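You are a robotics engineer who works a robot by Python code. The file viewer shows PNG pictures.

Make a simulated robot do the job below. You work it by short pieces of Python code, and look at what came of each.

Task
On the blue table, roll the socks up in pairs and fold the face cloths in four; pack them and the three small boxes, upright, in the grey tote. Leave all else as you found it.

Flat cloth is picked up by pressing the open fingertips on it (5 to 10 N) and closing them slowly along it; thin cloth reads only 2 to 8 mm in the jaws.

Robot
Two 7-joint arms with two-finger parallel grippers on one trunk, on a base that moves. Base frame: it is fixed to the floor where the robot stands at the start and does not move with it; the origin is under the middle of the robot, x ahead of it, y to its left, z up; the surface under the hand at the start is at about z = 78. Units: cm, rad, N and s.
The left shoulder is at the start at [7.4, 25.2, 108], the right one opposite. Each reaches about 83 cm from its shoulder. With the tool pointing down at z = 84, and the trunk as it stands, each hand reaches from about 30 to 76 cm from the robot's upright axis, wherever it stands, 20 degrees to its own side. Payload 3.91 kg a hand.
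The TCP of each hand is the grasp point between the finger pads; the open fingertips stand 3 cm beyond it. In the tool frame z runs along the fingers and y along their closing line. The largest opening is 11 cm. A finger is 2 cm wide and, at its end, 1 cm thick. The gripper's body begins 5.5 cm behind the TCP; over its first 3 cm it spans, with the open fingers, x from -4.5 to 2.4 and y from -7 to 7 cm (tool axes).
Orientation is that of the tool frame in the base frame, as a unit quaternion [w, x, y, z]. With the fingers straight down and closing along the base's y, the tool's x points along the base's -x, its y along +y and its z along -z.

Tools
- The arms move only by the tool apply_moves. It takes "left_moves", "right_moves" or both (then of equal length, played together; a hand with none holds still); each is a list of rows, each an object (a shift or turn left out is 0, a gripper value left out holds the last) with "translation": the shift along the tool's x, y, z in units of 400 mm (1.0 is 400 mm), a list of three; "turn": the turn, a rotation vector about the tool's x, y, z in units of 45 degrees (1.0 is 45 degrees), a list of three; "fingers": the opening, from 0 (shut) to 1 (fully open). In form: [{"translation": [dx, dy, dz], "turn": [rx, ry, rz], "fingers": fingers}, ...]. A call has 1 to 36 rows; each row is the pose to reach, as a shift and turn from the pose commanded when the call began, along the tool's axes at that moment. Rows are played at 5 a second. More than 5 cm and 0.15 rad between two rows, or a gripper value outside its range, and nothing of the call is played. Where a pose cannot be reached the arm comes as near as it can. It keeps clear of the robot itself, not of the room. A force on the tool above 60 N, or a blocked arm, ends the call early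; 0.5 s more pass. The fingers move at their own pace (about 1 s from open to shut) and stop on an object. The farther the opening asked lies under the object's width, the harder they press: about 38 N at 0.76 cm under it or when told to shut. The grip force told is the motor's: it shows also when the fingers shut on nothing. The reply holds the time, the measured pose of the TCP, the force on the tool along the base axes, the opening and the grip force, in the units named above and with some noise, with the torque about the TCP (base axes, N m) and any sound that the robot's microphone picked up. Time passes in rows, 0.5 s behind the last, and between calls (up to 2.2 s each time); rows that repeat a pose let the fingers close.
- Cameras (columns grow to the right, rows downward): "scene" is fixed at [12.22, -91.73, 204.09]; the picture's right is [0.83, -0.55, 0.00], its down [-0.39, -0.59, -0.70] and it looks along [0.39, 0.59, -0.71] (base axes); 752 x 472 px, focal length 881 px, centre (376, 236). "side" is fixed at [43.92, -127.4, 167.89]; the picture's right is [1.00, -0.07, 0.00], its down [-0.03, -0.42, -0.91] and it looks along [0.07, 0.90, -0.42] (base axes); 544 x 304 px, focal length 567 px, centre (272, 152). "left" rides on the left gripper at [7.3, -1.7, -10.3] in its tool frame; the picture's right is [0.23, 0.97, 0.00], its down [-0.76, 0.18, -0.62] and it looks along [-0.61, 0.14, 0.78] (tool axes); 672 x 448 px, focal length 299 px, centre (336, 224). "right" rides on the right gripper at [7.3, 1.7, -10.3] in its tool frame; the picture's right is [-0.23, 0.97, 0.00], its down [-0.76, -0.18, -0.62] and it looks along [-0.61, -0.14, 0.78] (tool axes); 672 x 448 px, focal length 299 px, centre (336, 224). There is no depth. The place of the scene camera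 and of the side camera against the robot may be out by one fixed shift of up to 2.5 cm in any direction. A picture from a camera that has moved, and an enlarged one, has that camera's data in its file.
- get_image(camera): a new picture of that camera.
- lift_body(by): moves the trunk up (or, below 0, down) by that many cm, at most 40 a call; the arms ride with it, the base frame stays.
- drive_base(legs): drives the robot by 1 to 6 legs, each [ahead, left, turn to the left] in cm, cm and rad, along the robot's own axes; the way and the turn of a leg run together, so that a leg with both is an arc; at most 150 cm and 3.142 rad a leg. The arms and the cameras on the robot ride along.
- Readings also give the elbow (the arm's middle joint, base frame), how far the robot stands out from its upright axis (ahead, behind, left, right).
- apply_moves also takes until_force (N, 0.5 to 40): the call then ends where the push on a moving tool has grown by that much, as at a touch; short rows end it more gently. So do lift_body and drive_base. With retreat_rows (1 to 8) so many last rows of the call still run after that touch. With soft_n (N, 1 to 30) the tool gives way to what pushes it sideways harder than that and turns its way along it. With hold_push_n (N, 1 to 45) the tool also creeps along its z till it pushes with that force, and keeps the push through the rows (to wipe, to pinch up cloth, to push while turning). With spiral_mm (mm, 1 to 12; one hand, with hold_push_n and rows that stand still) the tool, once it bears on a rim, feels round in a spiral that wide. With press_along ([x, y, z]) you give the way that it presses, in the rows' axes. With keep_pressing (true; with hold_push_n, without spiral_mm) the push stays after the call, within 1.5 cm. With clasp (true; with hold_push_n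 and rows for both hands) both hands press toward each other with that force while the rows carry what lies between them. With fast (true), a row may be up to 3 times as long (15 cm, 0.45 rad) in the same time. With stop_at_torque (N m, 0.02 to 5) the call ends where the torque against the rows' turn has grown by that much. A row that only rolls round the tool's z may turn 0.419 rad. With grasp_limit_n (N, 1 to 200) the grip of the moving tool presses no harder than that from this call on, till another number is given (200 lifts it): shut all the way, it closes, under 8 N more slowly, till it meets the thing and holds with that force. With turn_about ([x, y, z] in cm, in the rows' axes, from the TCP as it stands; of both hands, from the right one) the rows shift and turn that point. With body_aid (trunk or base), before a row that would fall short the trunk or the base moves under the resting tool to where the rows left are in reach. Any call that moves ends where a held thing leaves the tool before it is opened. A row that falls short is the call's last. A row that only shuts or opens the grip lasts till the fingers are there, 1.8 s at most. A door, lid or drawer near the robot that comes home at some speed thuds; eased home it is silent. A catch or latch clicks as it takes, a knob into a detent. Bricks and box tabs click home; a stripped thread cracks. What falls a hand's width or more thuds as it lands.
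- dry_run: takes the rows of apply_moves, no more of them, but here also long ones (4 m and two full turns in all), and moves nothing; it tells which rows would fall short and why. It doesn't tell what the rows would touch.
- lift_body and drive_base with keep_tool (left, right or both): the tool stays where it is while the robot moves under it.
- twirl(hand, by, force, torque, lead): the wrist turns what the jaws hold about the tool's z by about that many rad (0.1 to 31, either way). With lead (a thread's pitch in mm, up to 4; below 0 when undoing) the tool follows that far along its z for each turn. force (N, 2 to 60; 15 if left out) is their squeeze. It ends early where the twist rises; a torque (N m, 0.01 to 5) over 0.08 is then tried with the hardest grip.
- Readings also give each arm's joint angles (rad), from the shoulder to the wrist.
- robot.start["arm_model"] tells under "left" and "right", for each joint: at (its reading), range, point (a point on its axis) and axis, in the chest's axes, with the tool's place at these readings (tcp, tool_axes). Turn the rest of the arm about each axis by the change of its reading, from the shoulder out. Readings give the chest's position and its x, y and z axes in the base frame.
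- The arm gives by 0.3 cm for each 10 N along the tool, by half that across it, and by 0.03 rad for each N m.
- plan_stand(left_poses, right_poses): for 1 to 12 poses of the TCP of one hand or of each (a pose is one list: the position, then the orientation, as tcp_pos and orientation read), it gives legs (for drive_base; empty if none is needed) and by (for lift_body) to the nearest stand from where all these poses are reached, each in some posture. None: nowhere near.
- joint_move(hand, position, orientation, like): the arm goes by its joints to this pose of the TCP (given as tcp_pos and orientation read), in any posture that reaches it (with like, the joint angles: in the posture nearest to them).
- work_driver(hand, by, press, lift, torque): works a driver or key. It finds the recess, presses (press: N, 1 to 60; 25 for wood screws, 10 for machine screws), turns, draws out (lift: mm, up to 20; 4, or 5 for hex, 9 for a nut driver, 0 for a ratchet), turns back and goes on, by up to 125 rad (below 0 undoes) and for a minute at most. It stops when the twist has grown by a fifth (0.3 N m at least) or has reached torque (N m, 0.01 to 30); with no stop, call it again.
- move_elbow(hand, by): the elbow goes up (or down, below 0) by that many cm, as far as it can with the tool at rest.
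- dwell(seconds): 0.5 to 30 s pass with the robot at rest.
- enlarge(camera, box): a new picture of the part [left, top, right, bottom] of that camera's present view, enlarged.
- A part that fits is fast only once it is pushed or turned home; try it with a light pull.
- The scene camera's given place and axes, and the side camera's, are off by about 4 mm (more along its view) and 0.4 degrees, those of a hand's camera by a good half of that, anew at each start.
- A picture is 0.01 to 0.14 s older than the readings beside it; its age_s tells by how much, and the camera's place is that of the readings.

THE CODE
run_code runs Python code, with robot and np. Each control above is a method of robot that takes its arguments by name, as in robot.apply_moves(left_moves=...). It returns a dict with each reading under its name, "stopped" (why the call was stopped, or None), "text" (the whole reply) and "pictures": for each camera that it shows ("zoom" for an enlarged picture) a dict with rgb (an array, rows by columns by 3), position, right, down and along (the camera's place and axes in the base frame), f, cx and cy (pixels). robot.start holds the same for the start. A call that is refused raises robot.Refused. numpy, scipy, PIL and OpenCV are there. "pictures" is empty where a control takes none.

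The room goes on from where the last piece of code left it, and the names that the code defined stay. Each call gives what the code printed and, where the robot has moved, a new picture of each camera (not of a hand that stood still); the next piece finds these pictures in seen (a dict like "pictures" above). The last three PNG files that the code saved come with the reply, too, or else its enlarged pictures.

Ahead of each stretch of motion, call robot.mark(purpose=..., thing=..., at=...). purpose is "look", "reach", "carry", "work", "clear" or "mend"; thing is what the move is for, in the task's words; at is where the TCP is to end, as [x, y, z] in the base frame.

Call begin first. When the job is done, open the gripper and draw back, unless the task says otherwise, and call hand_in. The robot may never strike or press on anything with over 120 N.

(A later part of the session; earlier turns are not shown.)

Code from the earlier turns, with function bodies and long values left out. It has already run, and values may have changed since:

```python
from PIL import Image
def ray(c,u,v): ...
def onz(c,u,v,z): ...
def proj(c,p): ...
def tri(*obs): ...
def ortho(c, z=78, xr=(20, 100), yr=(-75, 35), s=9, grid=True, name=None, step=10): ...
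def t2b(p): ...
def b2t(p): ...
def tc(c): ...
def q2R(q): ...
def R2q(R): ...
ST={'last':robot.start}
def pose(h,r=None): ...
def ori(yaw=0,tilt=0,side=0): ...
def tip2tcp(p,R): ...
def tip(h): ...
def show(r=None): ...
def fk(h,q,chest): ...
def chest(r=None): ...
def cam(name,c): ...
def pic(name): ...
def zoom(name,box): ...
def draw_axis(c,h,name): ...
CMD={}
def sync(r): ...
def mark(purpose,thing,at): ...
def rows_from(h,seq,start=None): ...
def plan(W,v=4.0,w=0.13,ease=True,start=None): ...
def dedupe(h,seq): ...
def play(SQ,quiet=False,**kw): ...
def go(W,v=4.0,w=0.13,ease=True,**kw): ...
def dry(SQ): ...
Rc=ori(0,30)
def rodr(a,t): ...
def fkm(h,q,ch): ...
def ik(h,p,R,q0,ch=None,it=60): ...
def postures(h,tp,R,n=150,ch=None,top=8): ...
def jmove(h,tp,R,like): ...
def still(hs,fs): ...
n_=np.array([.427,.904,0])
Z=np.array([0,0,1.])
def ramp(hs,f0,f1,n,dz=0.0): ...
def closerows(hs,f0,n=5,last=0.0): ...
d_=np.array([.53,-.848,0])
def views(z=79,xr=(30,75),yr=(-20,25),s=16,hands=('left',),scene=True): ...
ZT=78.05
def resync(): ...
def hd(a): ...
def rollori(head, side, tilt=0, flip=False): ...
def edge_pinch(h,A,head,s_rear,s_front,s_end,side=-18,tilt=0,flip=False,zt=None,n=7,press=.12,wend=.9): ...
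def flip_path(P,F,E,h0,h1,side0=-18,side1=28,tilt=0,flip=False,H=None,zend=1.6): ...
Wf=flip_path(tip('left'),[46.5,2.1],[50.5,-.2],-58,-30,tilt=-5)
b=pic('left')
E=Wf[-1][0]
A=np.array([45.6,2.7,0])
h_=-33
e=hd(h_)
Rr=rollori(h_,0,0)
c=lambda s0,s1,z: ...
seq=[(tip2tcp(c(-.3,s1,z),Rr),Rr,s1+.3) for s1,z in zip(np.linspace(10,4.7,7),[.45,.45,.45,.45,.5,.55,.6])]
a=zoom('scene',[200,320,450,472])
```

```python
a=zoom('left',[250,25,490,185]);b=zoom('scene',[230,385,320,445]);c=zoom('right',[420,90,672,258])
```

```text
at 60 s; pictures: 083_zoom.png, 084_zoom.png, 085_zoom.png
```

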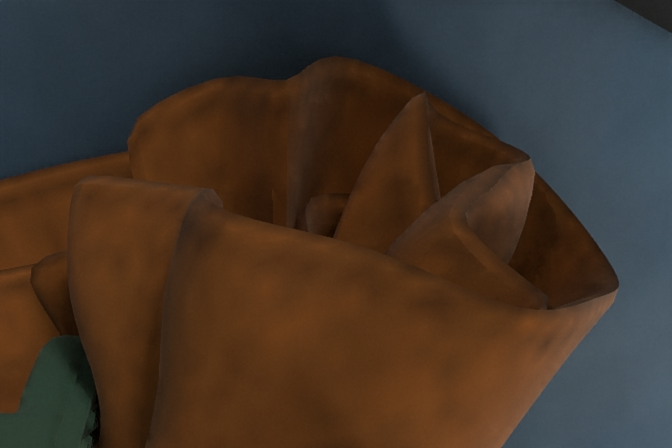

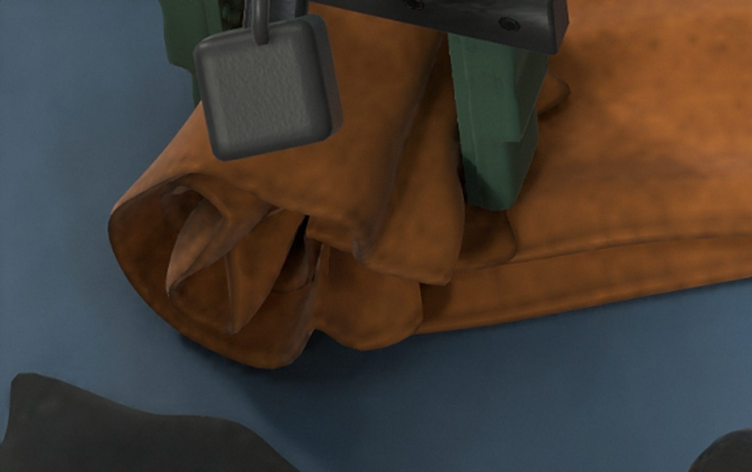

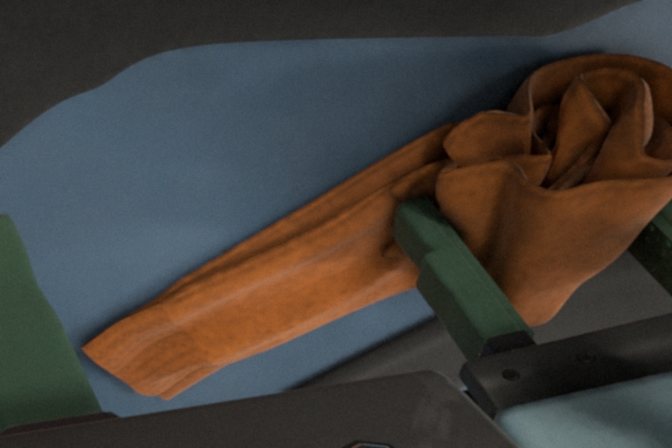

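```python
resync()
t0=tip('left')
mark('clear','orange socks',[44,-8,92])
r=go({'left':[(t0+[0,0,1.2],None,6.4),(t0+[-.5,-.5,5.5],None,6.4),([43,-8,89],ori(42,-10),4.5)]},v=3,quiet=True)
mark('reach','black socks',[43,6,92])
r=robot.drive_base(legs=[[0.5,14,0.006]]);sync(r);show();print(r['robot x, y, heading'],b2t([*r['robot x, y, heading'][:2],0]))
views(z=78.3,xr=(30,75),yr=(-28,38),s=11,hands=('left',))
```

```text
["left joints allow a turn about the tool's z of: [2.094, -4.363]"]
t 63.4 stopped None
left tcp [44.    6.41 91.89] tip [43.6   6.06 88.94] z [-0.13 -0.12 -0.98] y [-0.67  0.74  0.  ] w 4.62 gf 0.1 F [ 0.2 -0.4  0. ] elb [ 44.  39. 112.] q [ 2.26  0.24 -1.64  1.84 -1.31  1.38 -0.83]
right tcp [ 54.19 -16.32  94.41] tip [ 54.74 -15.78  91.51] z [ 0.18  0.18 -0.97] y [-0.71  0.7  -0.  ] w 3.99 gf 0.1 F [-0.3 -0.3  0. ] elb [ 31. -43. 107.] q [ 2.06  1.03 -1.35  1.99 -1.57  1.48 -2.97]
[6.54, 8.09, -0.28] [4.09015848 9.56505638 0.        ]
at 63 s; pictures: scene, right, left, side, v.png
```

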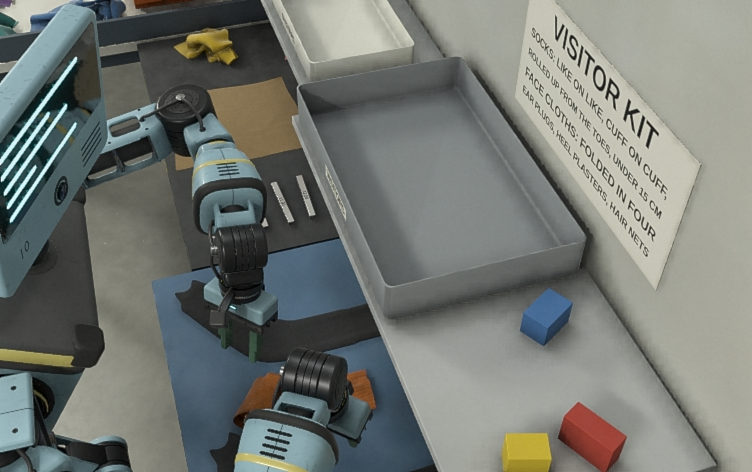

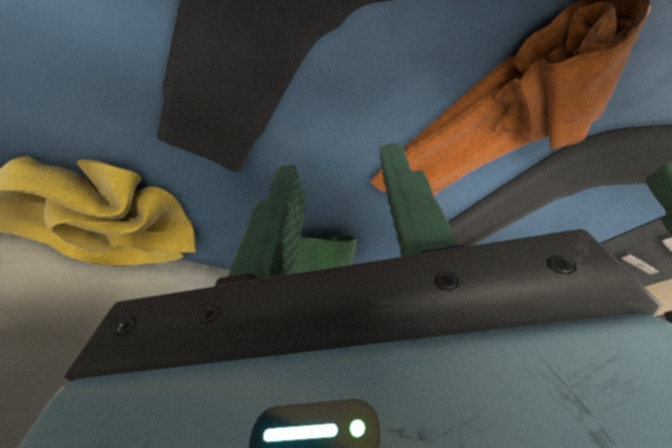

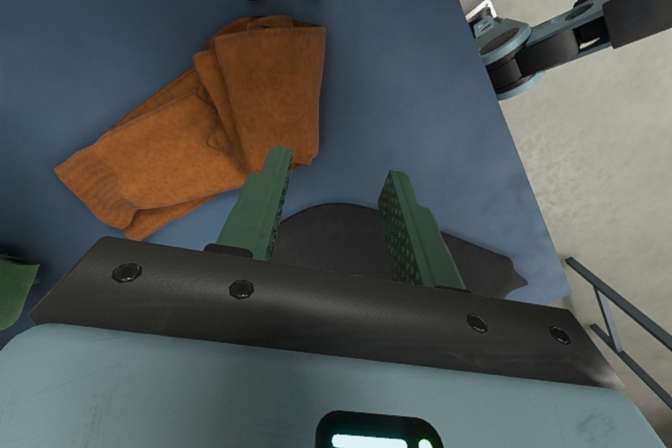

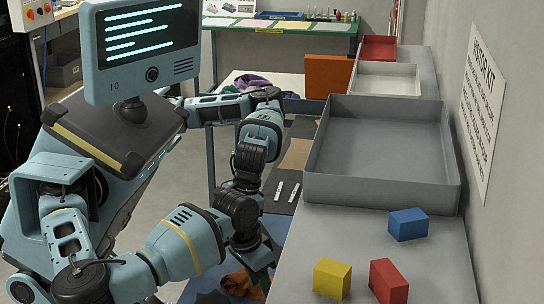

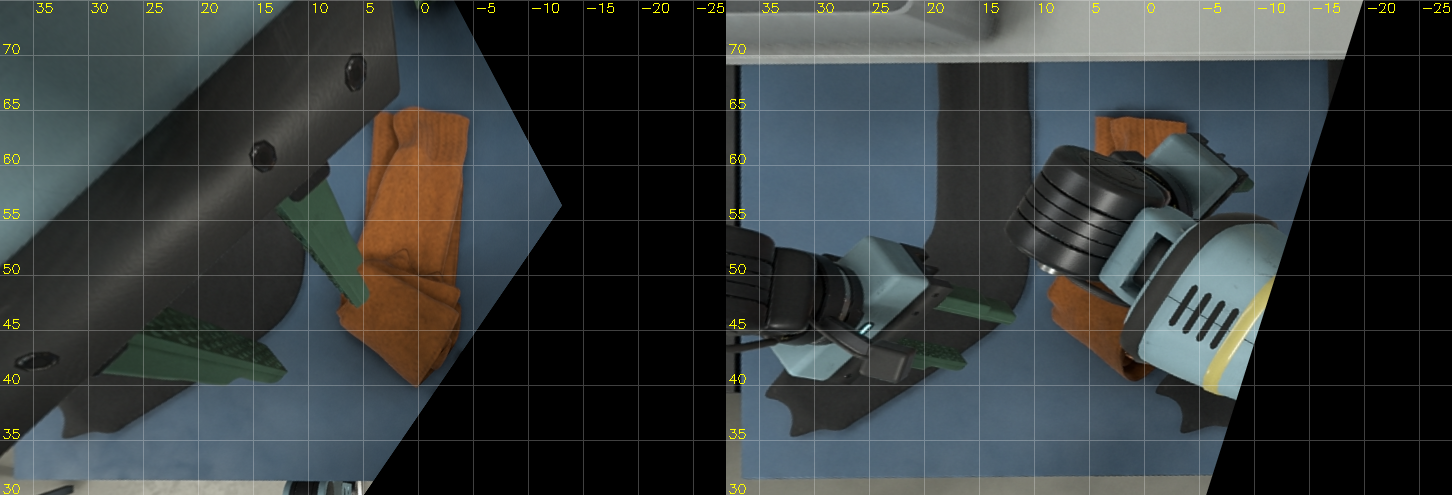

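```python
Rt=ori(32,-15)
gR=np.array([68.6,-21.2,78.9]);gL=np.array([38.75,-5.3,78.75])
W={'right':[([62,-19.5,85],ori(15,27),4),(gR+[-.8,0,1.6],Rc,4),(gR,Rc,4)],
   'left':[([40.5,-1.5,85],ori(35,-14),3.4),(gL+[.2,.1,1.6],Rt,3.1),(gL,Rt,3.1)]}
SQ=plan(W,v=3.5);r=dry(SQ)
mark('reach','black socks',tip2tcp(gR,Rc))
r=play(SQ)
```

```text
9 rows: every row is in reach
["left joints allow a turn about the tool's z of: [1.92, -4.014]", "right joints allow a turn about the tool's z of: [5.934, -0.873]"]
t 65.6 stopped None
left tcp [39.39 -4.75 81.66] tip [38.73 -5.17 78.76] z [-0.22 -0.14 -0.97] y [-0.53  0.85 -0.  ] w 3.01 gf 0.1 F [ 0.6 -0.2  0.1] elb [ 44.  28. 105.] q [ 2.05 -0.1  -1.74  1.57 -1.42  1.24 -0.95]
right tcp [ 67.11 -21.09  81.47] tip [ 68.61 -21.1   78.87] z [ 0.5  -0.   -0.87] y [ 0.  1. -0.] w 3.99 gf 0.1 F [ 0.2 -0.3  0.5] elb [ 33. -40. 101.] q [ 1.82  0.9  -1.45  1.66 -2.16  1.11 -2.27]
at 66 s; pictures: scene, right, left, side
```

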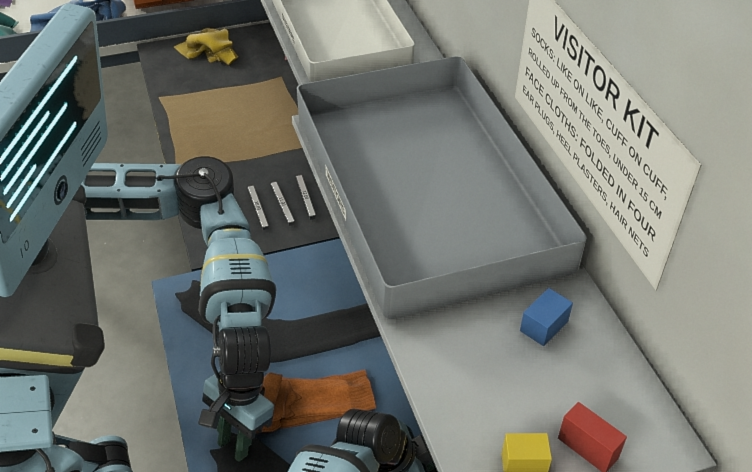

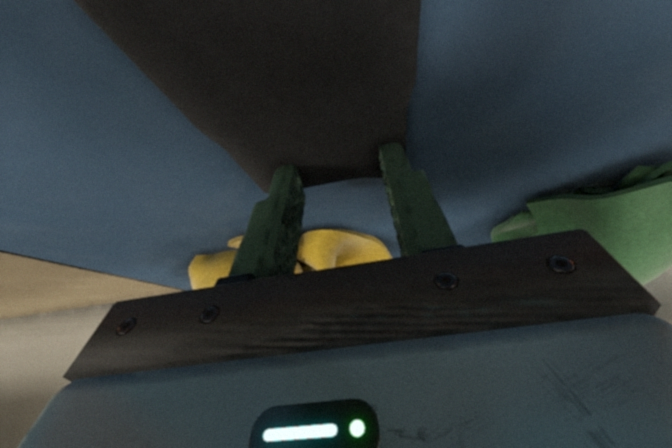

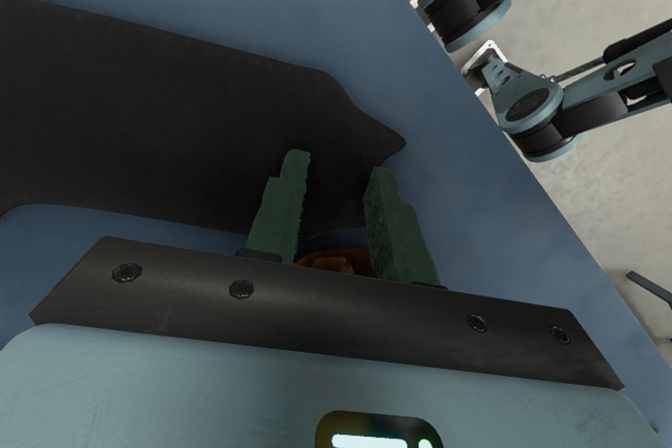

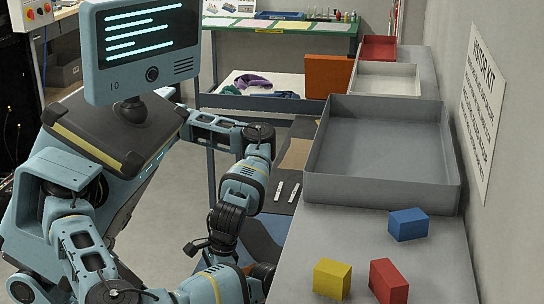

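```python
def pinch(W0,n=6,pre=4,F=6.5):
    SQ={}
    for h,w in W0.items():
        SQ[h]=[(CMD[h][0],CMD[h][1],None)]*pre+closerows([h],w,n)[h]
    return play(SQ,hold_push_n=F)
def fixcmd(h):
    # after a pressing call the aim lies a little deeper than the measured pose
    p,R=CMD[h];CMD[h]=(p-Z*.025*max(0,ST['last'][h+'_wrist_force'][2]),R)
mark('work','black socks',CMD['right'][0])
r=pinch({'left':3.1,'right':4.0},n=5)
ok=min(r['left_grip_width'],r['right_grip_width'])>.2
Image.fromarray(np.hstack([pic('left')['rgb'],pic('right')['rgb']])).save('a.png')
tR,tL=tip('right'),tip('left');fixcmd('left');fixcmd('right')
FR=tR+[0,35.9,.3];FL=tL+[0,35.9,.3]
if ok:
    W={'right':[(tR+[-1.8,1,6],Rc,0),(tR+[-5.5,8,14.5],Rc,0),(FR+[-5.5,-14,14.2],Rc,0),(FR-8.5*n_+11.5*Z,Rc,0)],
       'left':[(tL+[-.8,2,6],Rt,0),(tL+[-2.5,11,14.5],Rt,0),(FL+[-2.5,-11,14.2],Rt,0),(FL-8.5*n_+11.5*Z+[1,1,0],Rt,0)]}
    SQ=plan(W,v=2.6);r=dry(SQ)
    if 'every row' in r['text']:
        mark('carry','black socks',tip2tcp(FR,Rc));r=play(SQ)
```

```text
["left joints allow a turn about the tool's z of: [1.92, -4.014]", "right joints allow a turn about the tool's z of: [5.934, -0.873]"]
t 68.7 stopped None
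left tcp [39.3  -4.95 81.41] tip [38.64 -5.36 78.51] z [-0.22 -0.14 -0.97] y [-0.53  0.85 -0.  ] w 0.21 gf 26.0 F [ 0.9 -0.2  6.7] elb [ 44.  28. 105.] q [ 2.05 -0.11 -1.74  1.57 -1.42  1.24 -0.95]
right tcp [ 67.47 -21.05  81.23] tip [ 68.98 -21.05  78.64] z [ 0.5   0.   -0.86] y [0. 1. 0.] w 0.32 gf 29.9 F [-0.6 -0.5  7.5] elb [ 34. -40. 101.] q [ 1.81  0.89 -1.45  1.64 -2.16  1.1  -2.28]
17 rows: every row is in reach
["left joints allow a turn about the tool's z of: [1.92, -4.363]", "right joints allow a turn about the tool's z of: [5.236, -1.222]"]
t 72.5 stopped None
left tcp [36.58 24.29 93.06] tip [35.93 23.89 90.16] z [-0.22 -0.13 -0.97] y [-0.53  0.85  0.  ] w 0.21 gf 26.0 F [ 0.6 -0.2  0.1] elb [ 36.  57. 110.] q [ 2.19  0.84 -1.52  2.34 -1.23  1.49 -1.07]
right tcp [63.85  7.09 92.84] tip [65.34  7.1  90.24] z [ 0.5   0.   -0.87] y [-0.  1.  0.] w 0.32 gf 29.0 F [ 0.1 -0.2  0.3] elb [ 44. -22. 106.] q [ 2.04  0.27 -1.43  1.61 -2.14  1.56 -1.84]
at 73 s; pictures: scene, right, left, side, a.png
```

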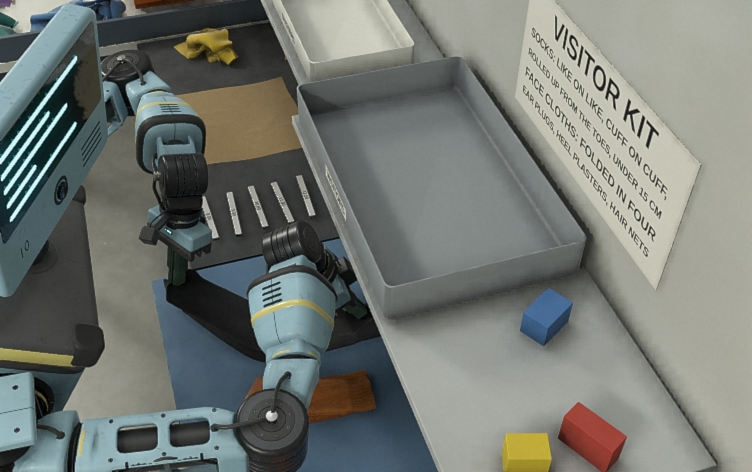

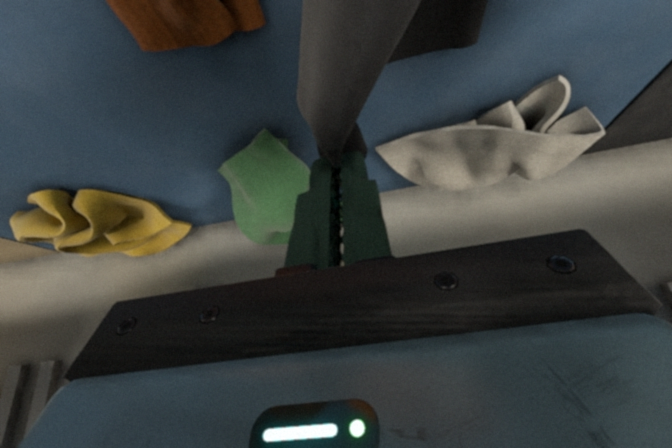

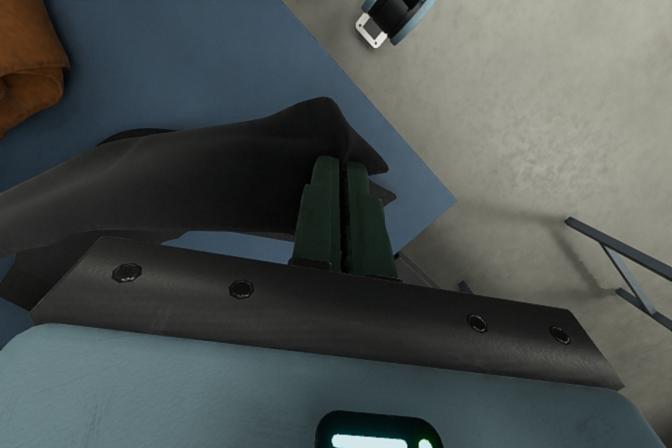

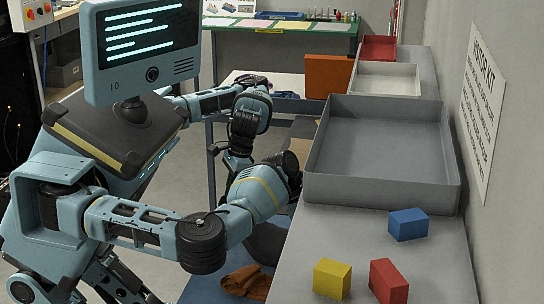

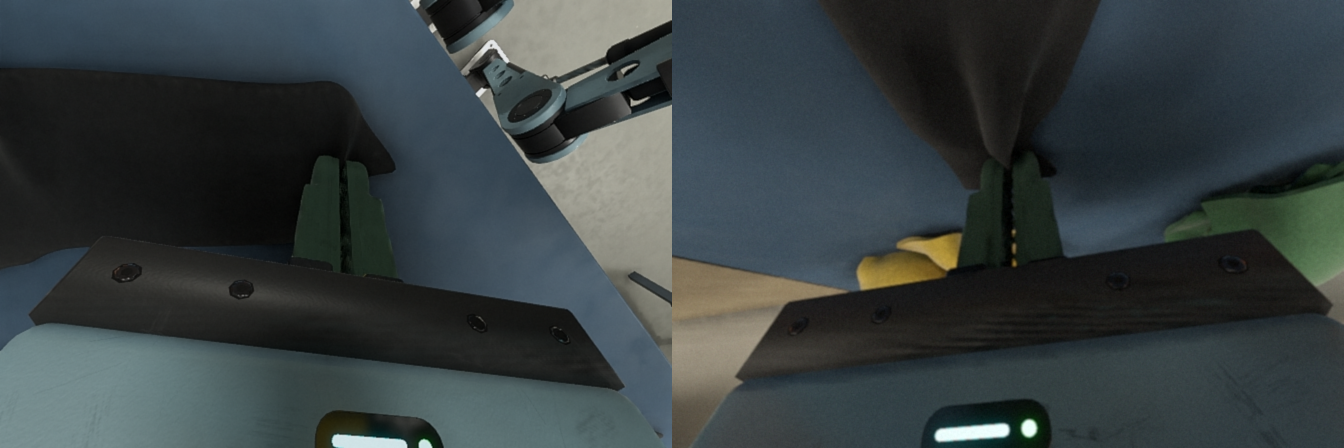

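```python
resync()
FR[2]=78.82;FL[2]=78.68
W={'right':[(FR-4.5*n_+7.5*Z,Rc,0),(FR-1.3*n_+4*Z,Rc,0),(FR+.4*n_+1.8*Z,Rc,0),(FR,Rc,0)],
   'left':[(FL-4.5*n_+7.5*Z,Rt,0),(FL-1.3*n_+4*Z,Rt,0),(FL+.2*n_+1.8*Z,Rt,0),(FL,Rt,0)]}
r=go(W,v=1.8)
Image.fromarray(np.hstack([pic('left')['rgb'],pic('right')['rgb']])).save('a.png')
mark('clear','black socks',CMD['right'][0])
SQ=ramp(['right'],0.35,4.0,4);SQ.update(ramp(['left'],.25,3.4,4))
r=play(SQ)
```

```text
["left joints allow a turn about the tool's z of: [1.571, -4.363]", "right joints allow a turn about the tool's z of: [5.236, -1.222]"]
t 75.7 stopped None
left tcp [39.27 30.95 81.61] tip [38.61 30.52 78.71] z [-0.22 -0.14 -0.97] y [-0.53  0.85 -0.01] w 0.21 gf 25.8 F [ 0.8 -0.2  2.5] elb [ 31.  62. 105.] q [ 1.98  1.03 -1.69  2.26 -1.52  1.37 -1.38]
right tcp [67.47 14.89 81.48] tip [68.99 14.89 78.89] z [ 0.5  -0.   -0.86] y [0. 1. 0.] w 0.32 gf 29.3 F [-0.   0.4  2.7] elb [ 44. -12. 101.] q [ 1.9  -0.01 -1.56  1.18 -2.28  1.32 -1.87]
["left joints allow a turn about the tool's z of: [1.571, -4.363]", "right joints allow a turn about the tool's z of: [5.236, -1.222]"]
t 86.6 stopped None
left tcp [39.22 30.98 81.6 ] tip [38.56 30.55 78.71] z [-0.22 -0.14 -0.96] y [-0.53  0.85 -0.  ] w 3.39 gf 0.2 F [0.2 0.3 2.2] elb [ 31.  62. 105.] q [ 1.98  1.03 -1.69  2.26 -1.52  1.37 -1.38]
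right tcp [67.46 14.87 81.44] tip [68.98 14.87 78.85] z [ 0.51 -0.   -0.86] y [0. 1. 0.] w 3.99 gf 0.0 F [0.  0.  1.3] elb [ 44. -12. 101.] q [ 1.9  -0.01 -1.56  1.18 -2.28  1.32 -1.87]
at 87 s; pictures: scene, right, left, side, a.png
```

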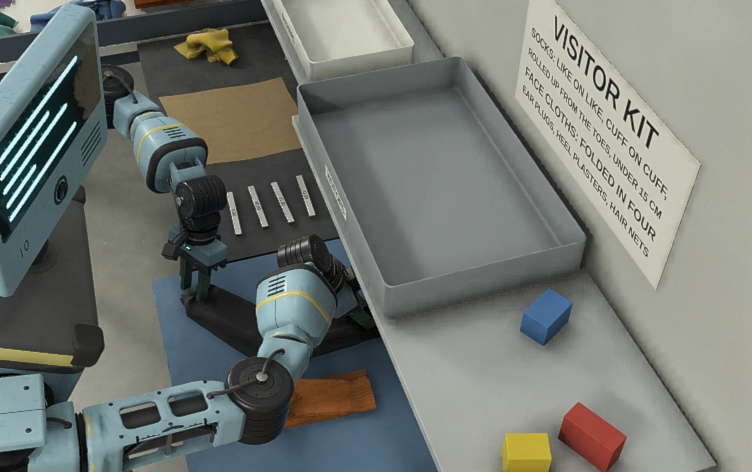

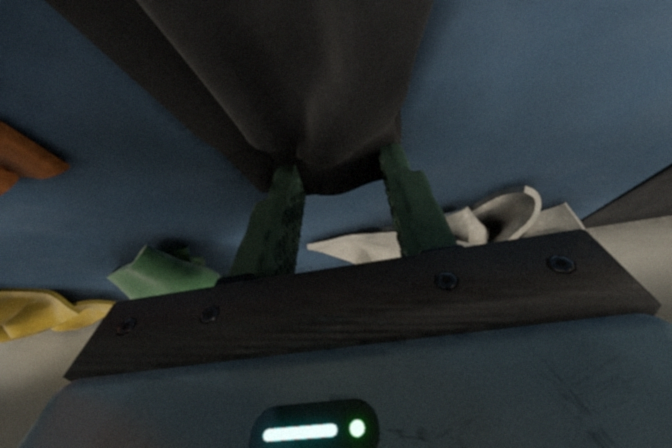

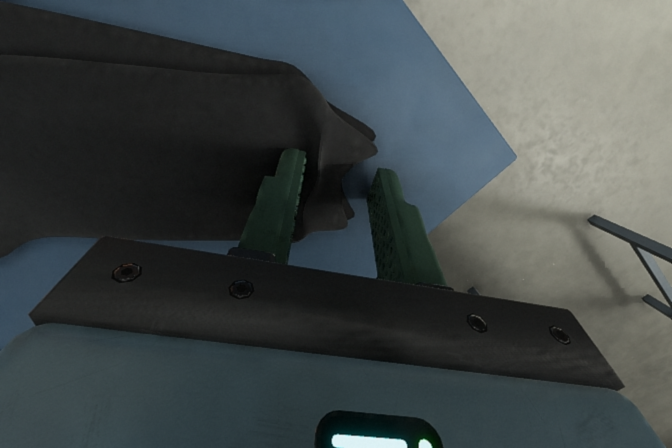

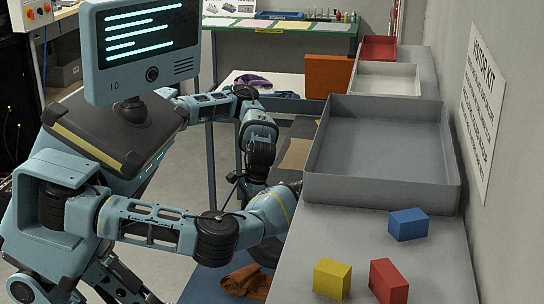

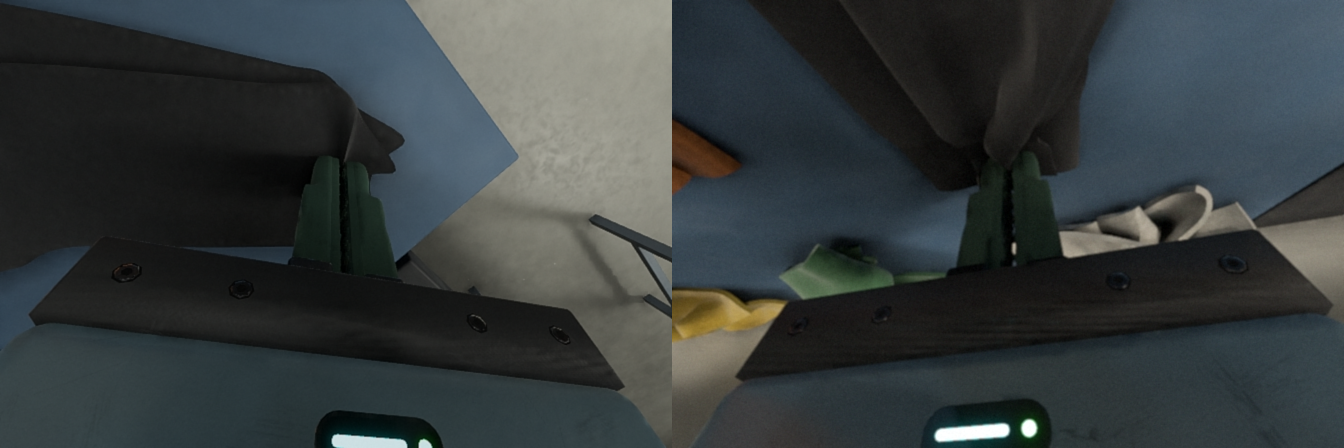

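```python
tL=tip('left');tR=tip('right');Rp=rollori(-58,-4,-8)
pL=tL+1.4*d_+hd(32)*.4;pL[2]=78.75
mark('clear','black socks',tip2tcp([52,-19,90],ori(40,15)))
r=go({'right':[(tR+[-1.5,0,3.5],Rc,4.0),([60,2,88],ori(15,25),4),([52,-19,90],ori(40,15),4)],
      'left':[(tL+.3*d_+[0,0,.9],Rt,3.4),(pL+[0,0,.9],Rp,3.4),(pL,Rp,3.4)]})
def bright(im,g=.55): return (255*(im/255.)**g).astype(np.uint8)
views(z=78.5,xr=(30,72),yr=(2,40),s=17)
Image.fromarray(bright(np.array(Image.open('v.png')))).save('v.png')
```

```text
["left joints allow a turn about the tool's z of: [1.745, -4.189]", "right joints allow a turn about the tool's z of: [5.76, 0.0]"]
t 89.5 stopped None
left tcp [39.86 29.95 81.69] tip [39.6  29.53 78.73] z [-0.09 -0.14 -0.99] y [-0.53  0.84 -0.07] w 3.39 gf 0.0 F [-0.  -0.2  0.3] elb [ 31.  61. 105.] q [ 1.97  1.02 -1.68  2.32 -1.66  1.34 -1.28]
right tcp [ 51.29 -19.49  92.96] tip [ 51.89 -19.    90.06] z [ 0.2   0.17 -0.97] y [-0.64  0.76 -0.  ] w 3.99 gf 0.0 F [ 0.1 -0.3  0.1] elb [ 27. -45. 107.] q [ 2.    1.17 -1.32  2.1  -1.6   1.46 -2.91]
at 89 s; pictures: scene, right, left, side, v.png
```

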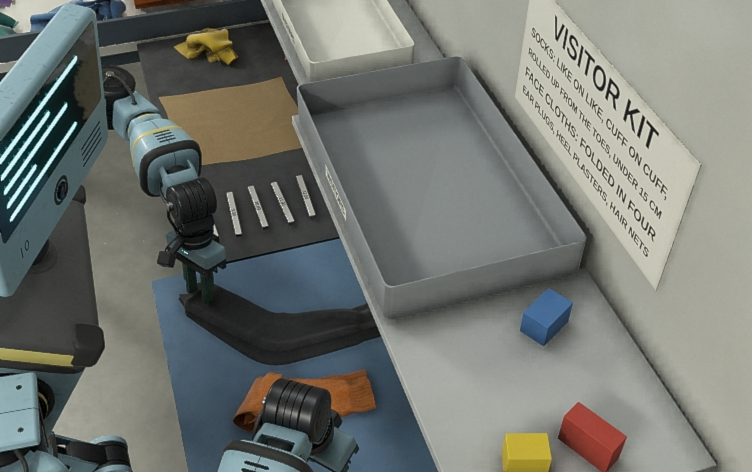

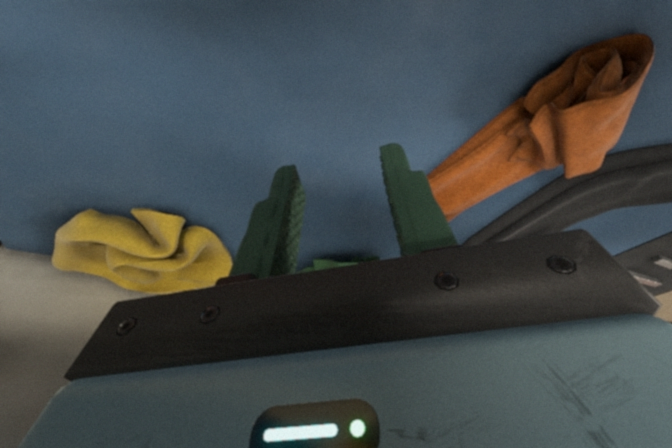

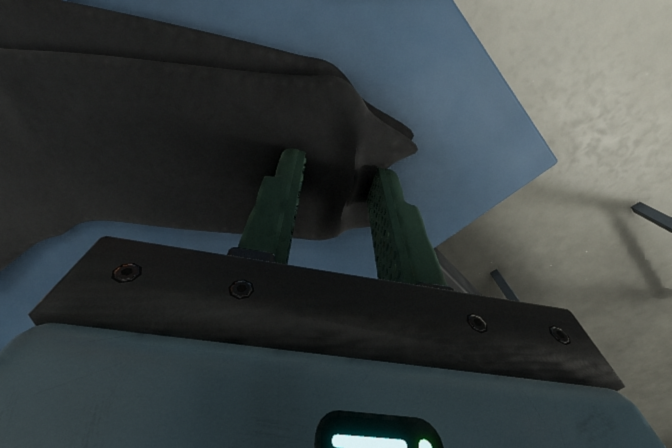

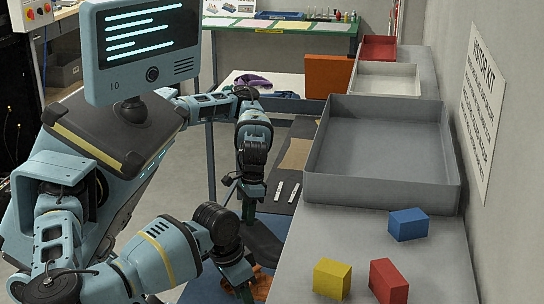

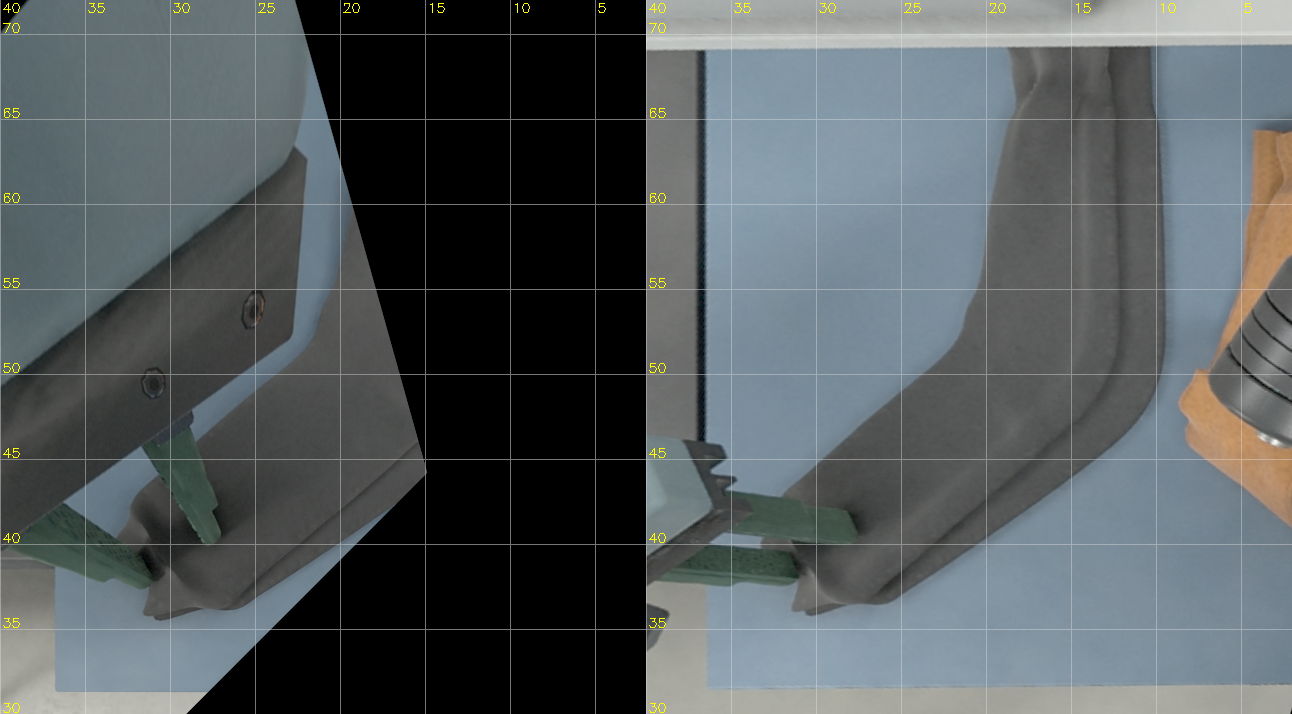

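```python
resync()
def sweep_close(h,w0,d,n=5,pre=3,share=.5):
    p,R=CMD[h];seq=[(p,R,None)]*pre
    for w in np.linspace(w0,.8,n+1)[1:]: seq.append((p+d*(w0-w)*share,R,w))
    pe=p+d*(w0-.45)*share
    return seq+[(pe,R,0),(pe+d*.04,R,0),(pe,R,0)]
mark('work','black socks',CMD['left'][0]+1.5*d_)
r=play({'left':sweep_close('left',3.4,d_)},hold_push_n=7)
Image.fromarray(bright(pic('left')['rgb'])).save('a.png')
fixcmd('left');P=tip('left');e=hd(-53)
Wf=flip_path(P,P+2.9*e,P+5.8*e,-58,-54,side0=-4,side1=28,tilt=-5,H=3.3,zend=1.3)
r=go({'left':Wf[:2]},v=1.8)
Image.fromarray(bright(np.hstack([pic('left')['rgb'][:,100:570],zoom('scene',[160,250,300,350])['rgb'][:448]]))).save('b.png')
```

```text
["left joints allow a turn about the tool's z of: [1.745, -4.189]"]
t 91.9 stopped None
left tcp [40.61 28.57 81.52] tip [40.36 28.16 78.56] z [-0.08 -0.13 -0.99] y [-0.53  0.85 -0.07] w 0.32 gf 24.1 F [-0.1  0.9  5.1] elb [ 33.  60. 104.] q [ 1.97  0.96 -1.68  2.29 -1.67  1.35 -1.26]
right tcp [ 51.32 -19.43  92.95] tip [ 51.92 -18.93  90.05] z [ 0.2   0.17 -0.97] y [-0.64  0.76 -0.  ] w 3.99 gf 0.1 F [-0.2 -0.3  0.4] elb [ 27. -45. 107.] q [ 2.    1.17 -1.32  2.1  -1.6   1.46 -2.91]
["left joints allow a turn about the tool's z of: [1.92, -4.014]"]
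t 93.4 stopped None
left tcp [42.59 25.52 84.61] tip [42.06 25.89 81.68] z [-0.18  0.12 -0.98] y [-0.55  0.81  0.2 ] w 0.32 gf 23.9 F [0.4 0.1 0. ] elb [ 39.  53. 106.] q [ 2.07  0.68 -1.67  2.12 -1.51  1.63 -1.09]
right tcp [ 51.37 -19.4   92.94] tip [ 51.98 -18.92  90.04] z [ 0.2   0.16 -0.97] y [-0.64  0.76 -0.01] w 3.99 gf 0.0 F [-0.3 -0.5  0.5] elb [ 27. -45. 107.] q [ 2.    1.16 -1.32  2.1  -1.6   1.46 -2.91]
at 93 s; pictures: scene, left, side, a.png, b.png
```

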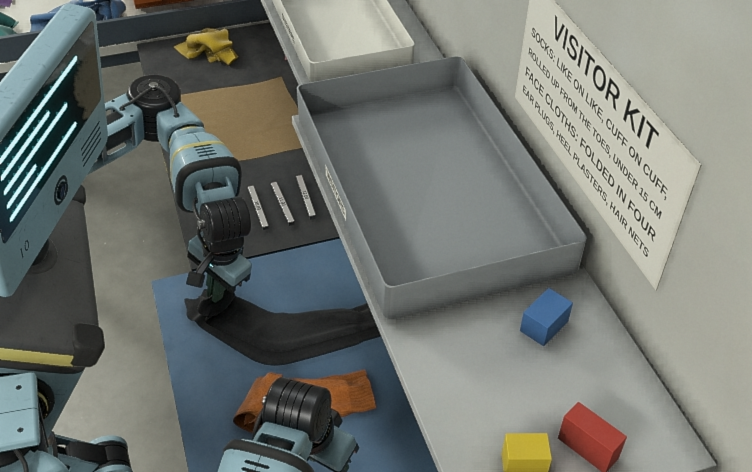

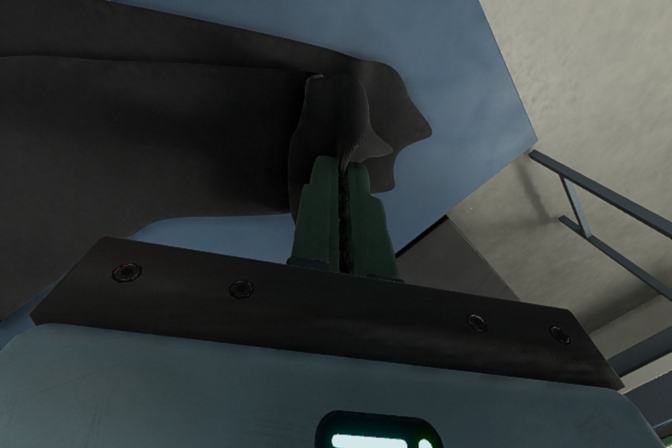

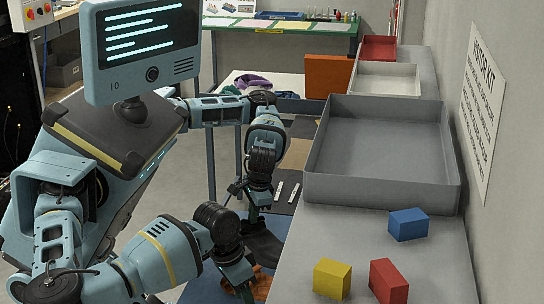

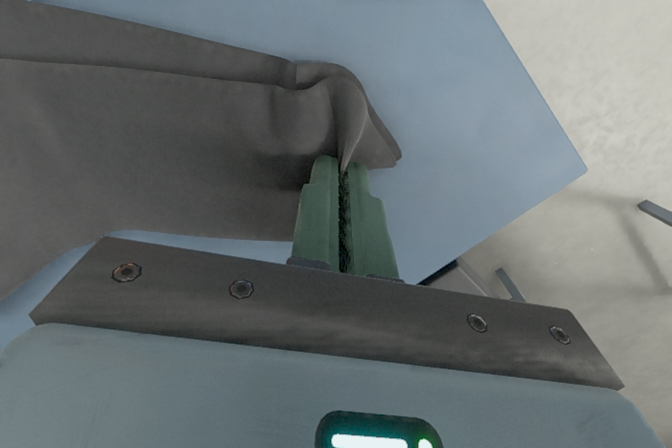

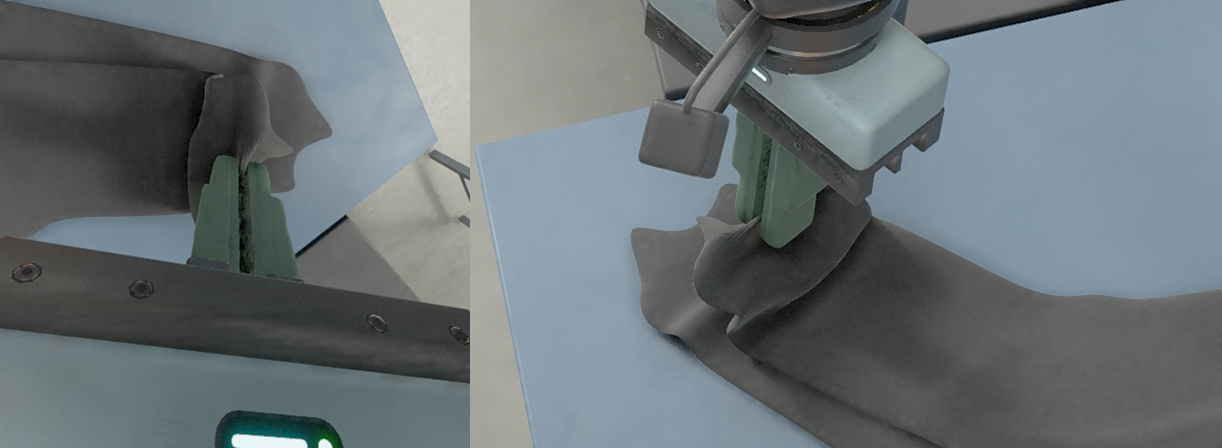

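```python
r=go({'left':Wf[2:]},v=1.8,quiet=True)
E=Wf[-1][0];R1=Wf[-1][1]
mark('clear','black socks',E+[0,0,7])
r=go({'left':[(E+.6*e+.2*Z,R1,1.6),(E+3*e+.7*Z,R1,1.6),(E+2.5*e+3.5*Z,rollori(-54,15,-5),2.5),(E-4*e+4*Z,rollori(-55,0,-5),3.2)]},v=2.2)
views(z=78.6,xr=(32,56),yr=(14,38),s=28)
Image.fromarray(bright(np.array(Image.open('v.png')))).save('v.png')
```

```text
["left joints allow a turn about the tool's z of: [1.92, -4.363]"]
["left joints allow a turn about the tool's z of: [1.745, -4.014]"]
t 97.1 stopped None
left tcp [41.64 26.93 86.19] tip [41.43 26.78 83.2 ] z [-0.07 -0.05 -1.  ] y [-0.57  0.82 -0.  ] w 3.29 gf 0.1 F [0.1 0.  0.1] elb [ 36.  58. 107.] q [ 2.11  0.85 -1.66  2.28 -1.56  1.47 -1.12]
right tcp [ 51.37 -19.43  92.92] tip [ 51.97 -18.93  90.02] z [ 0.2   0.16 -0.97] y [-0.64  0.76 -0.  ] w 3.99 gf 0.0 F [-0.  -0.2  0.1] elb [ 27. -45. 107.] q [ 2.    1.17 -1.32  2.1  -1.6   1.46 -2.91]
at 97 s; pictures: scene, left, side, v.png
```

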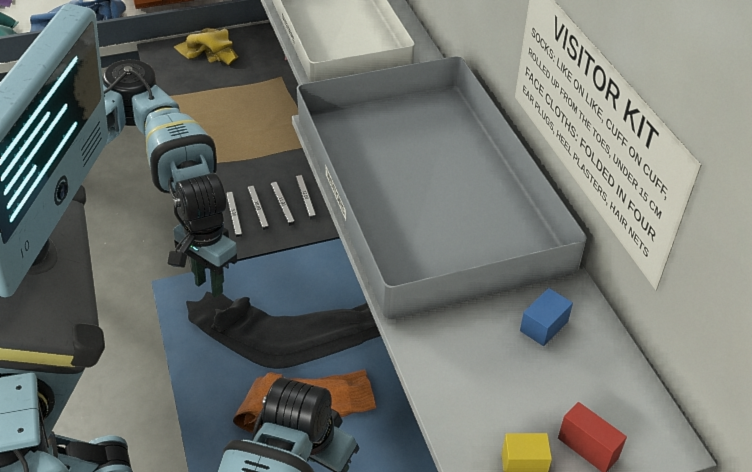

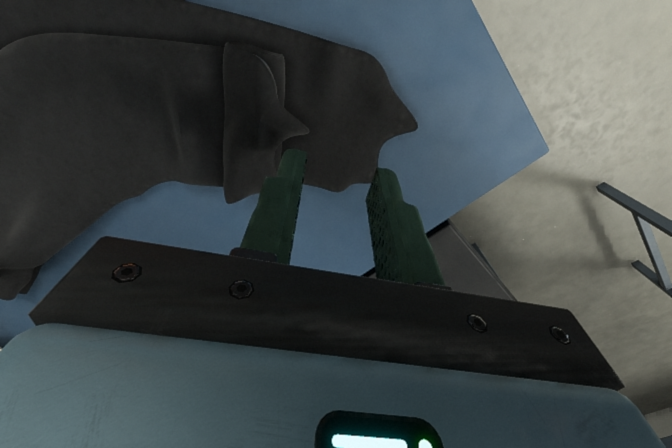

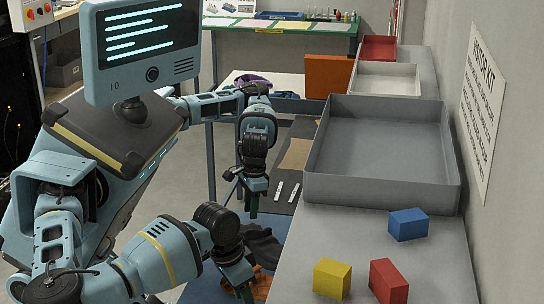

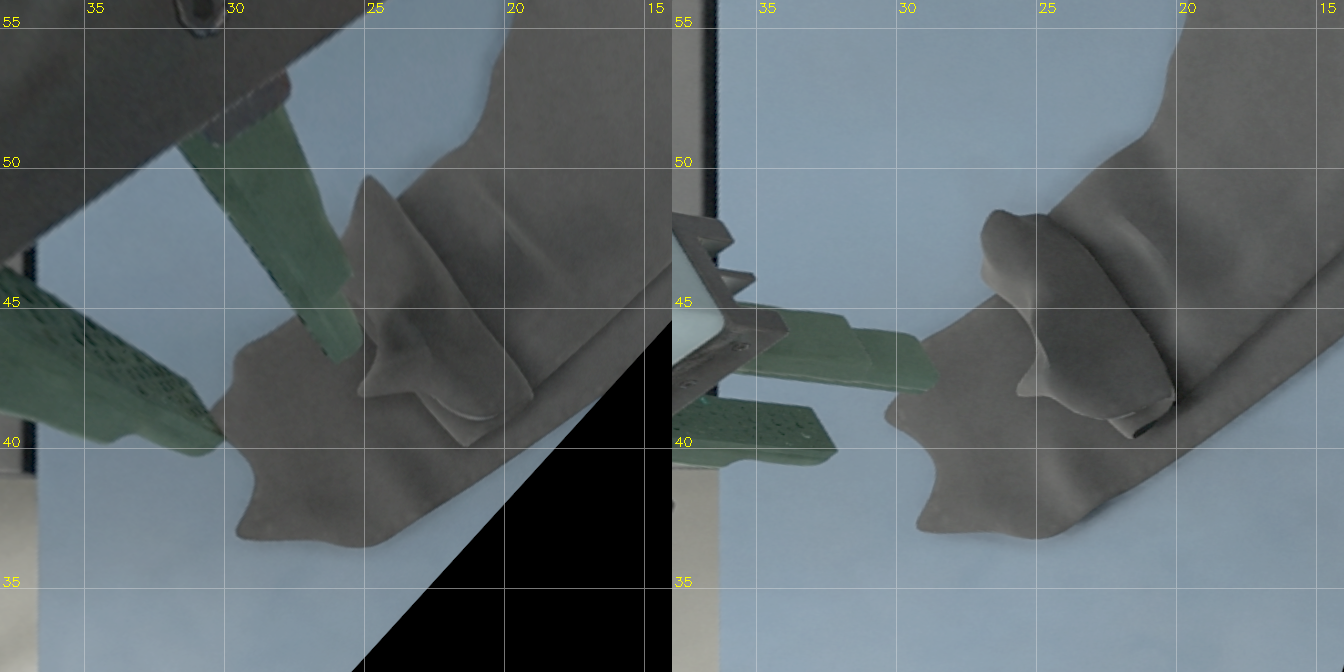

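```python
resync()
e=hd(-54);N=np.array([38.7,28.9,0]);Rp=rollori(-54,0,-5);pL=N+1.55*e+Z*78.55
mark('reach','black socks',tip2tcp(pL,Rp))
r=go({'left':[(pL+[0,0,2],Rp,3.1),(pL,Rp,3.1)]},v=2.2,quiet=True)
mark('work','black socks',tip2tcp(pL+10*e+Z,Rp))
r=pinch({'left':3.1},n=5,pre=3)
a=bright(pic('left')['rgb'])
fixcmd('left');P=tip('left')
Wf=flip_path(P,N+6.5*e,N+12*e,-54,-52,side0=0,side1=35,tilt=-5,H=5.2,zend=1.6)
r=go({'left':Wf[:2]},v=1.8)
Image.fromarray(np.hstack([a[:,100:570],bright(pic('left')['rgb'][:,100:570]),bright(zoom('scene',[180,260,290,360])['rgb'][:448])])).save('b.png')
```

```text
["left joints allow a turn about the tool's z of: [1.92, -4.014]"]
["left joints allow a turn about the tool's z of: [1.92, -4.014]"]
t 101.7 stopped None
left tcp [39.8  27.72 81.32] tip [39.6  27.56 78.33] z [-0.07 -0.05 -1.  ] y [-0.59  0.81 -0.  ] w 0.32 gf 34.7 F [-1.  -0.1  8. ] elb [ 35.  59. 105.] q [ 2.    0.89 -1.71  2.32 -1.72  1.4  -1.07]
right tcp [ 51.34 -19.44  92.94] tip [ 51.95 -18.94  90.04] z [ 0.2   0.17 -0.97] y [-0.64  0.76 -0.  ] w 3.99 gf 0.0 F [-0.3 -0.2  0.2] elb [ 27. -45. 107.] q [ 2.    1.17 -1.32  2.1  -1.6   1.46 -2.91]
["left joints allow a turn about the tool's z of: [1.92, -4.363]"]
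t 103.4 stopped None
left tcp [43.28 23.14 86.51] tip [42.53 23.7  83.66] z [-0.25  0.19 -0.95] y [-0.58  0.76  0.3 ] w 0.32 gf 34.8 F [ 0.6 -0.2 -0.2] elb [ 41.  50. 107.] q [ 2.11  0.56 -1.66  2.   -1.39  1.7  -1.02]
right tcp [ 51.37 -19.4   92.94] tip [ 51.98 -18.92  90.04] z [ 0.2   0.16 -0.97] y [-0.64  0.77 -0.  ] w 3.99 gf 0.1 F [ 0.  -0.4  0.3] elb [ 27. -45. 107.] q [ 2.    1.16 -1.32  2.1  -1.6   1.46 -2.91]
at 103 s; pictures: scene, left, side, b.png
```

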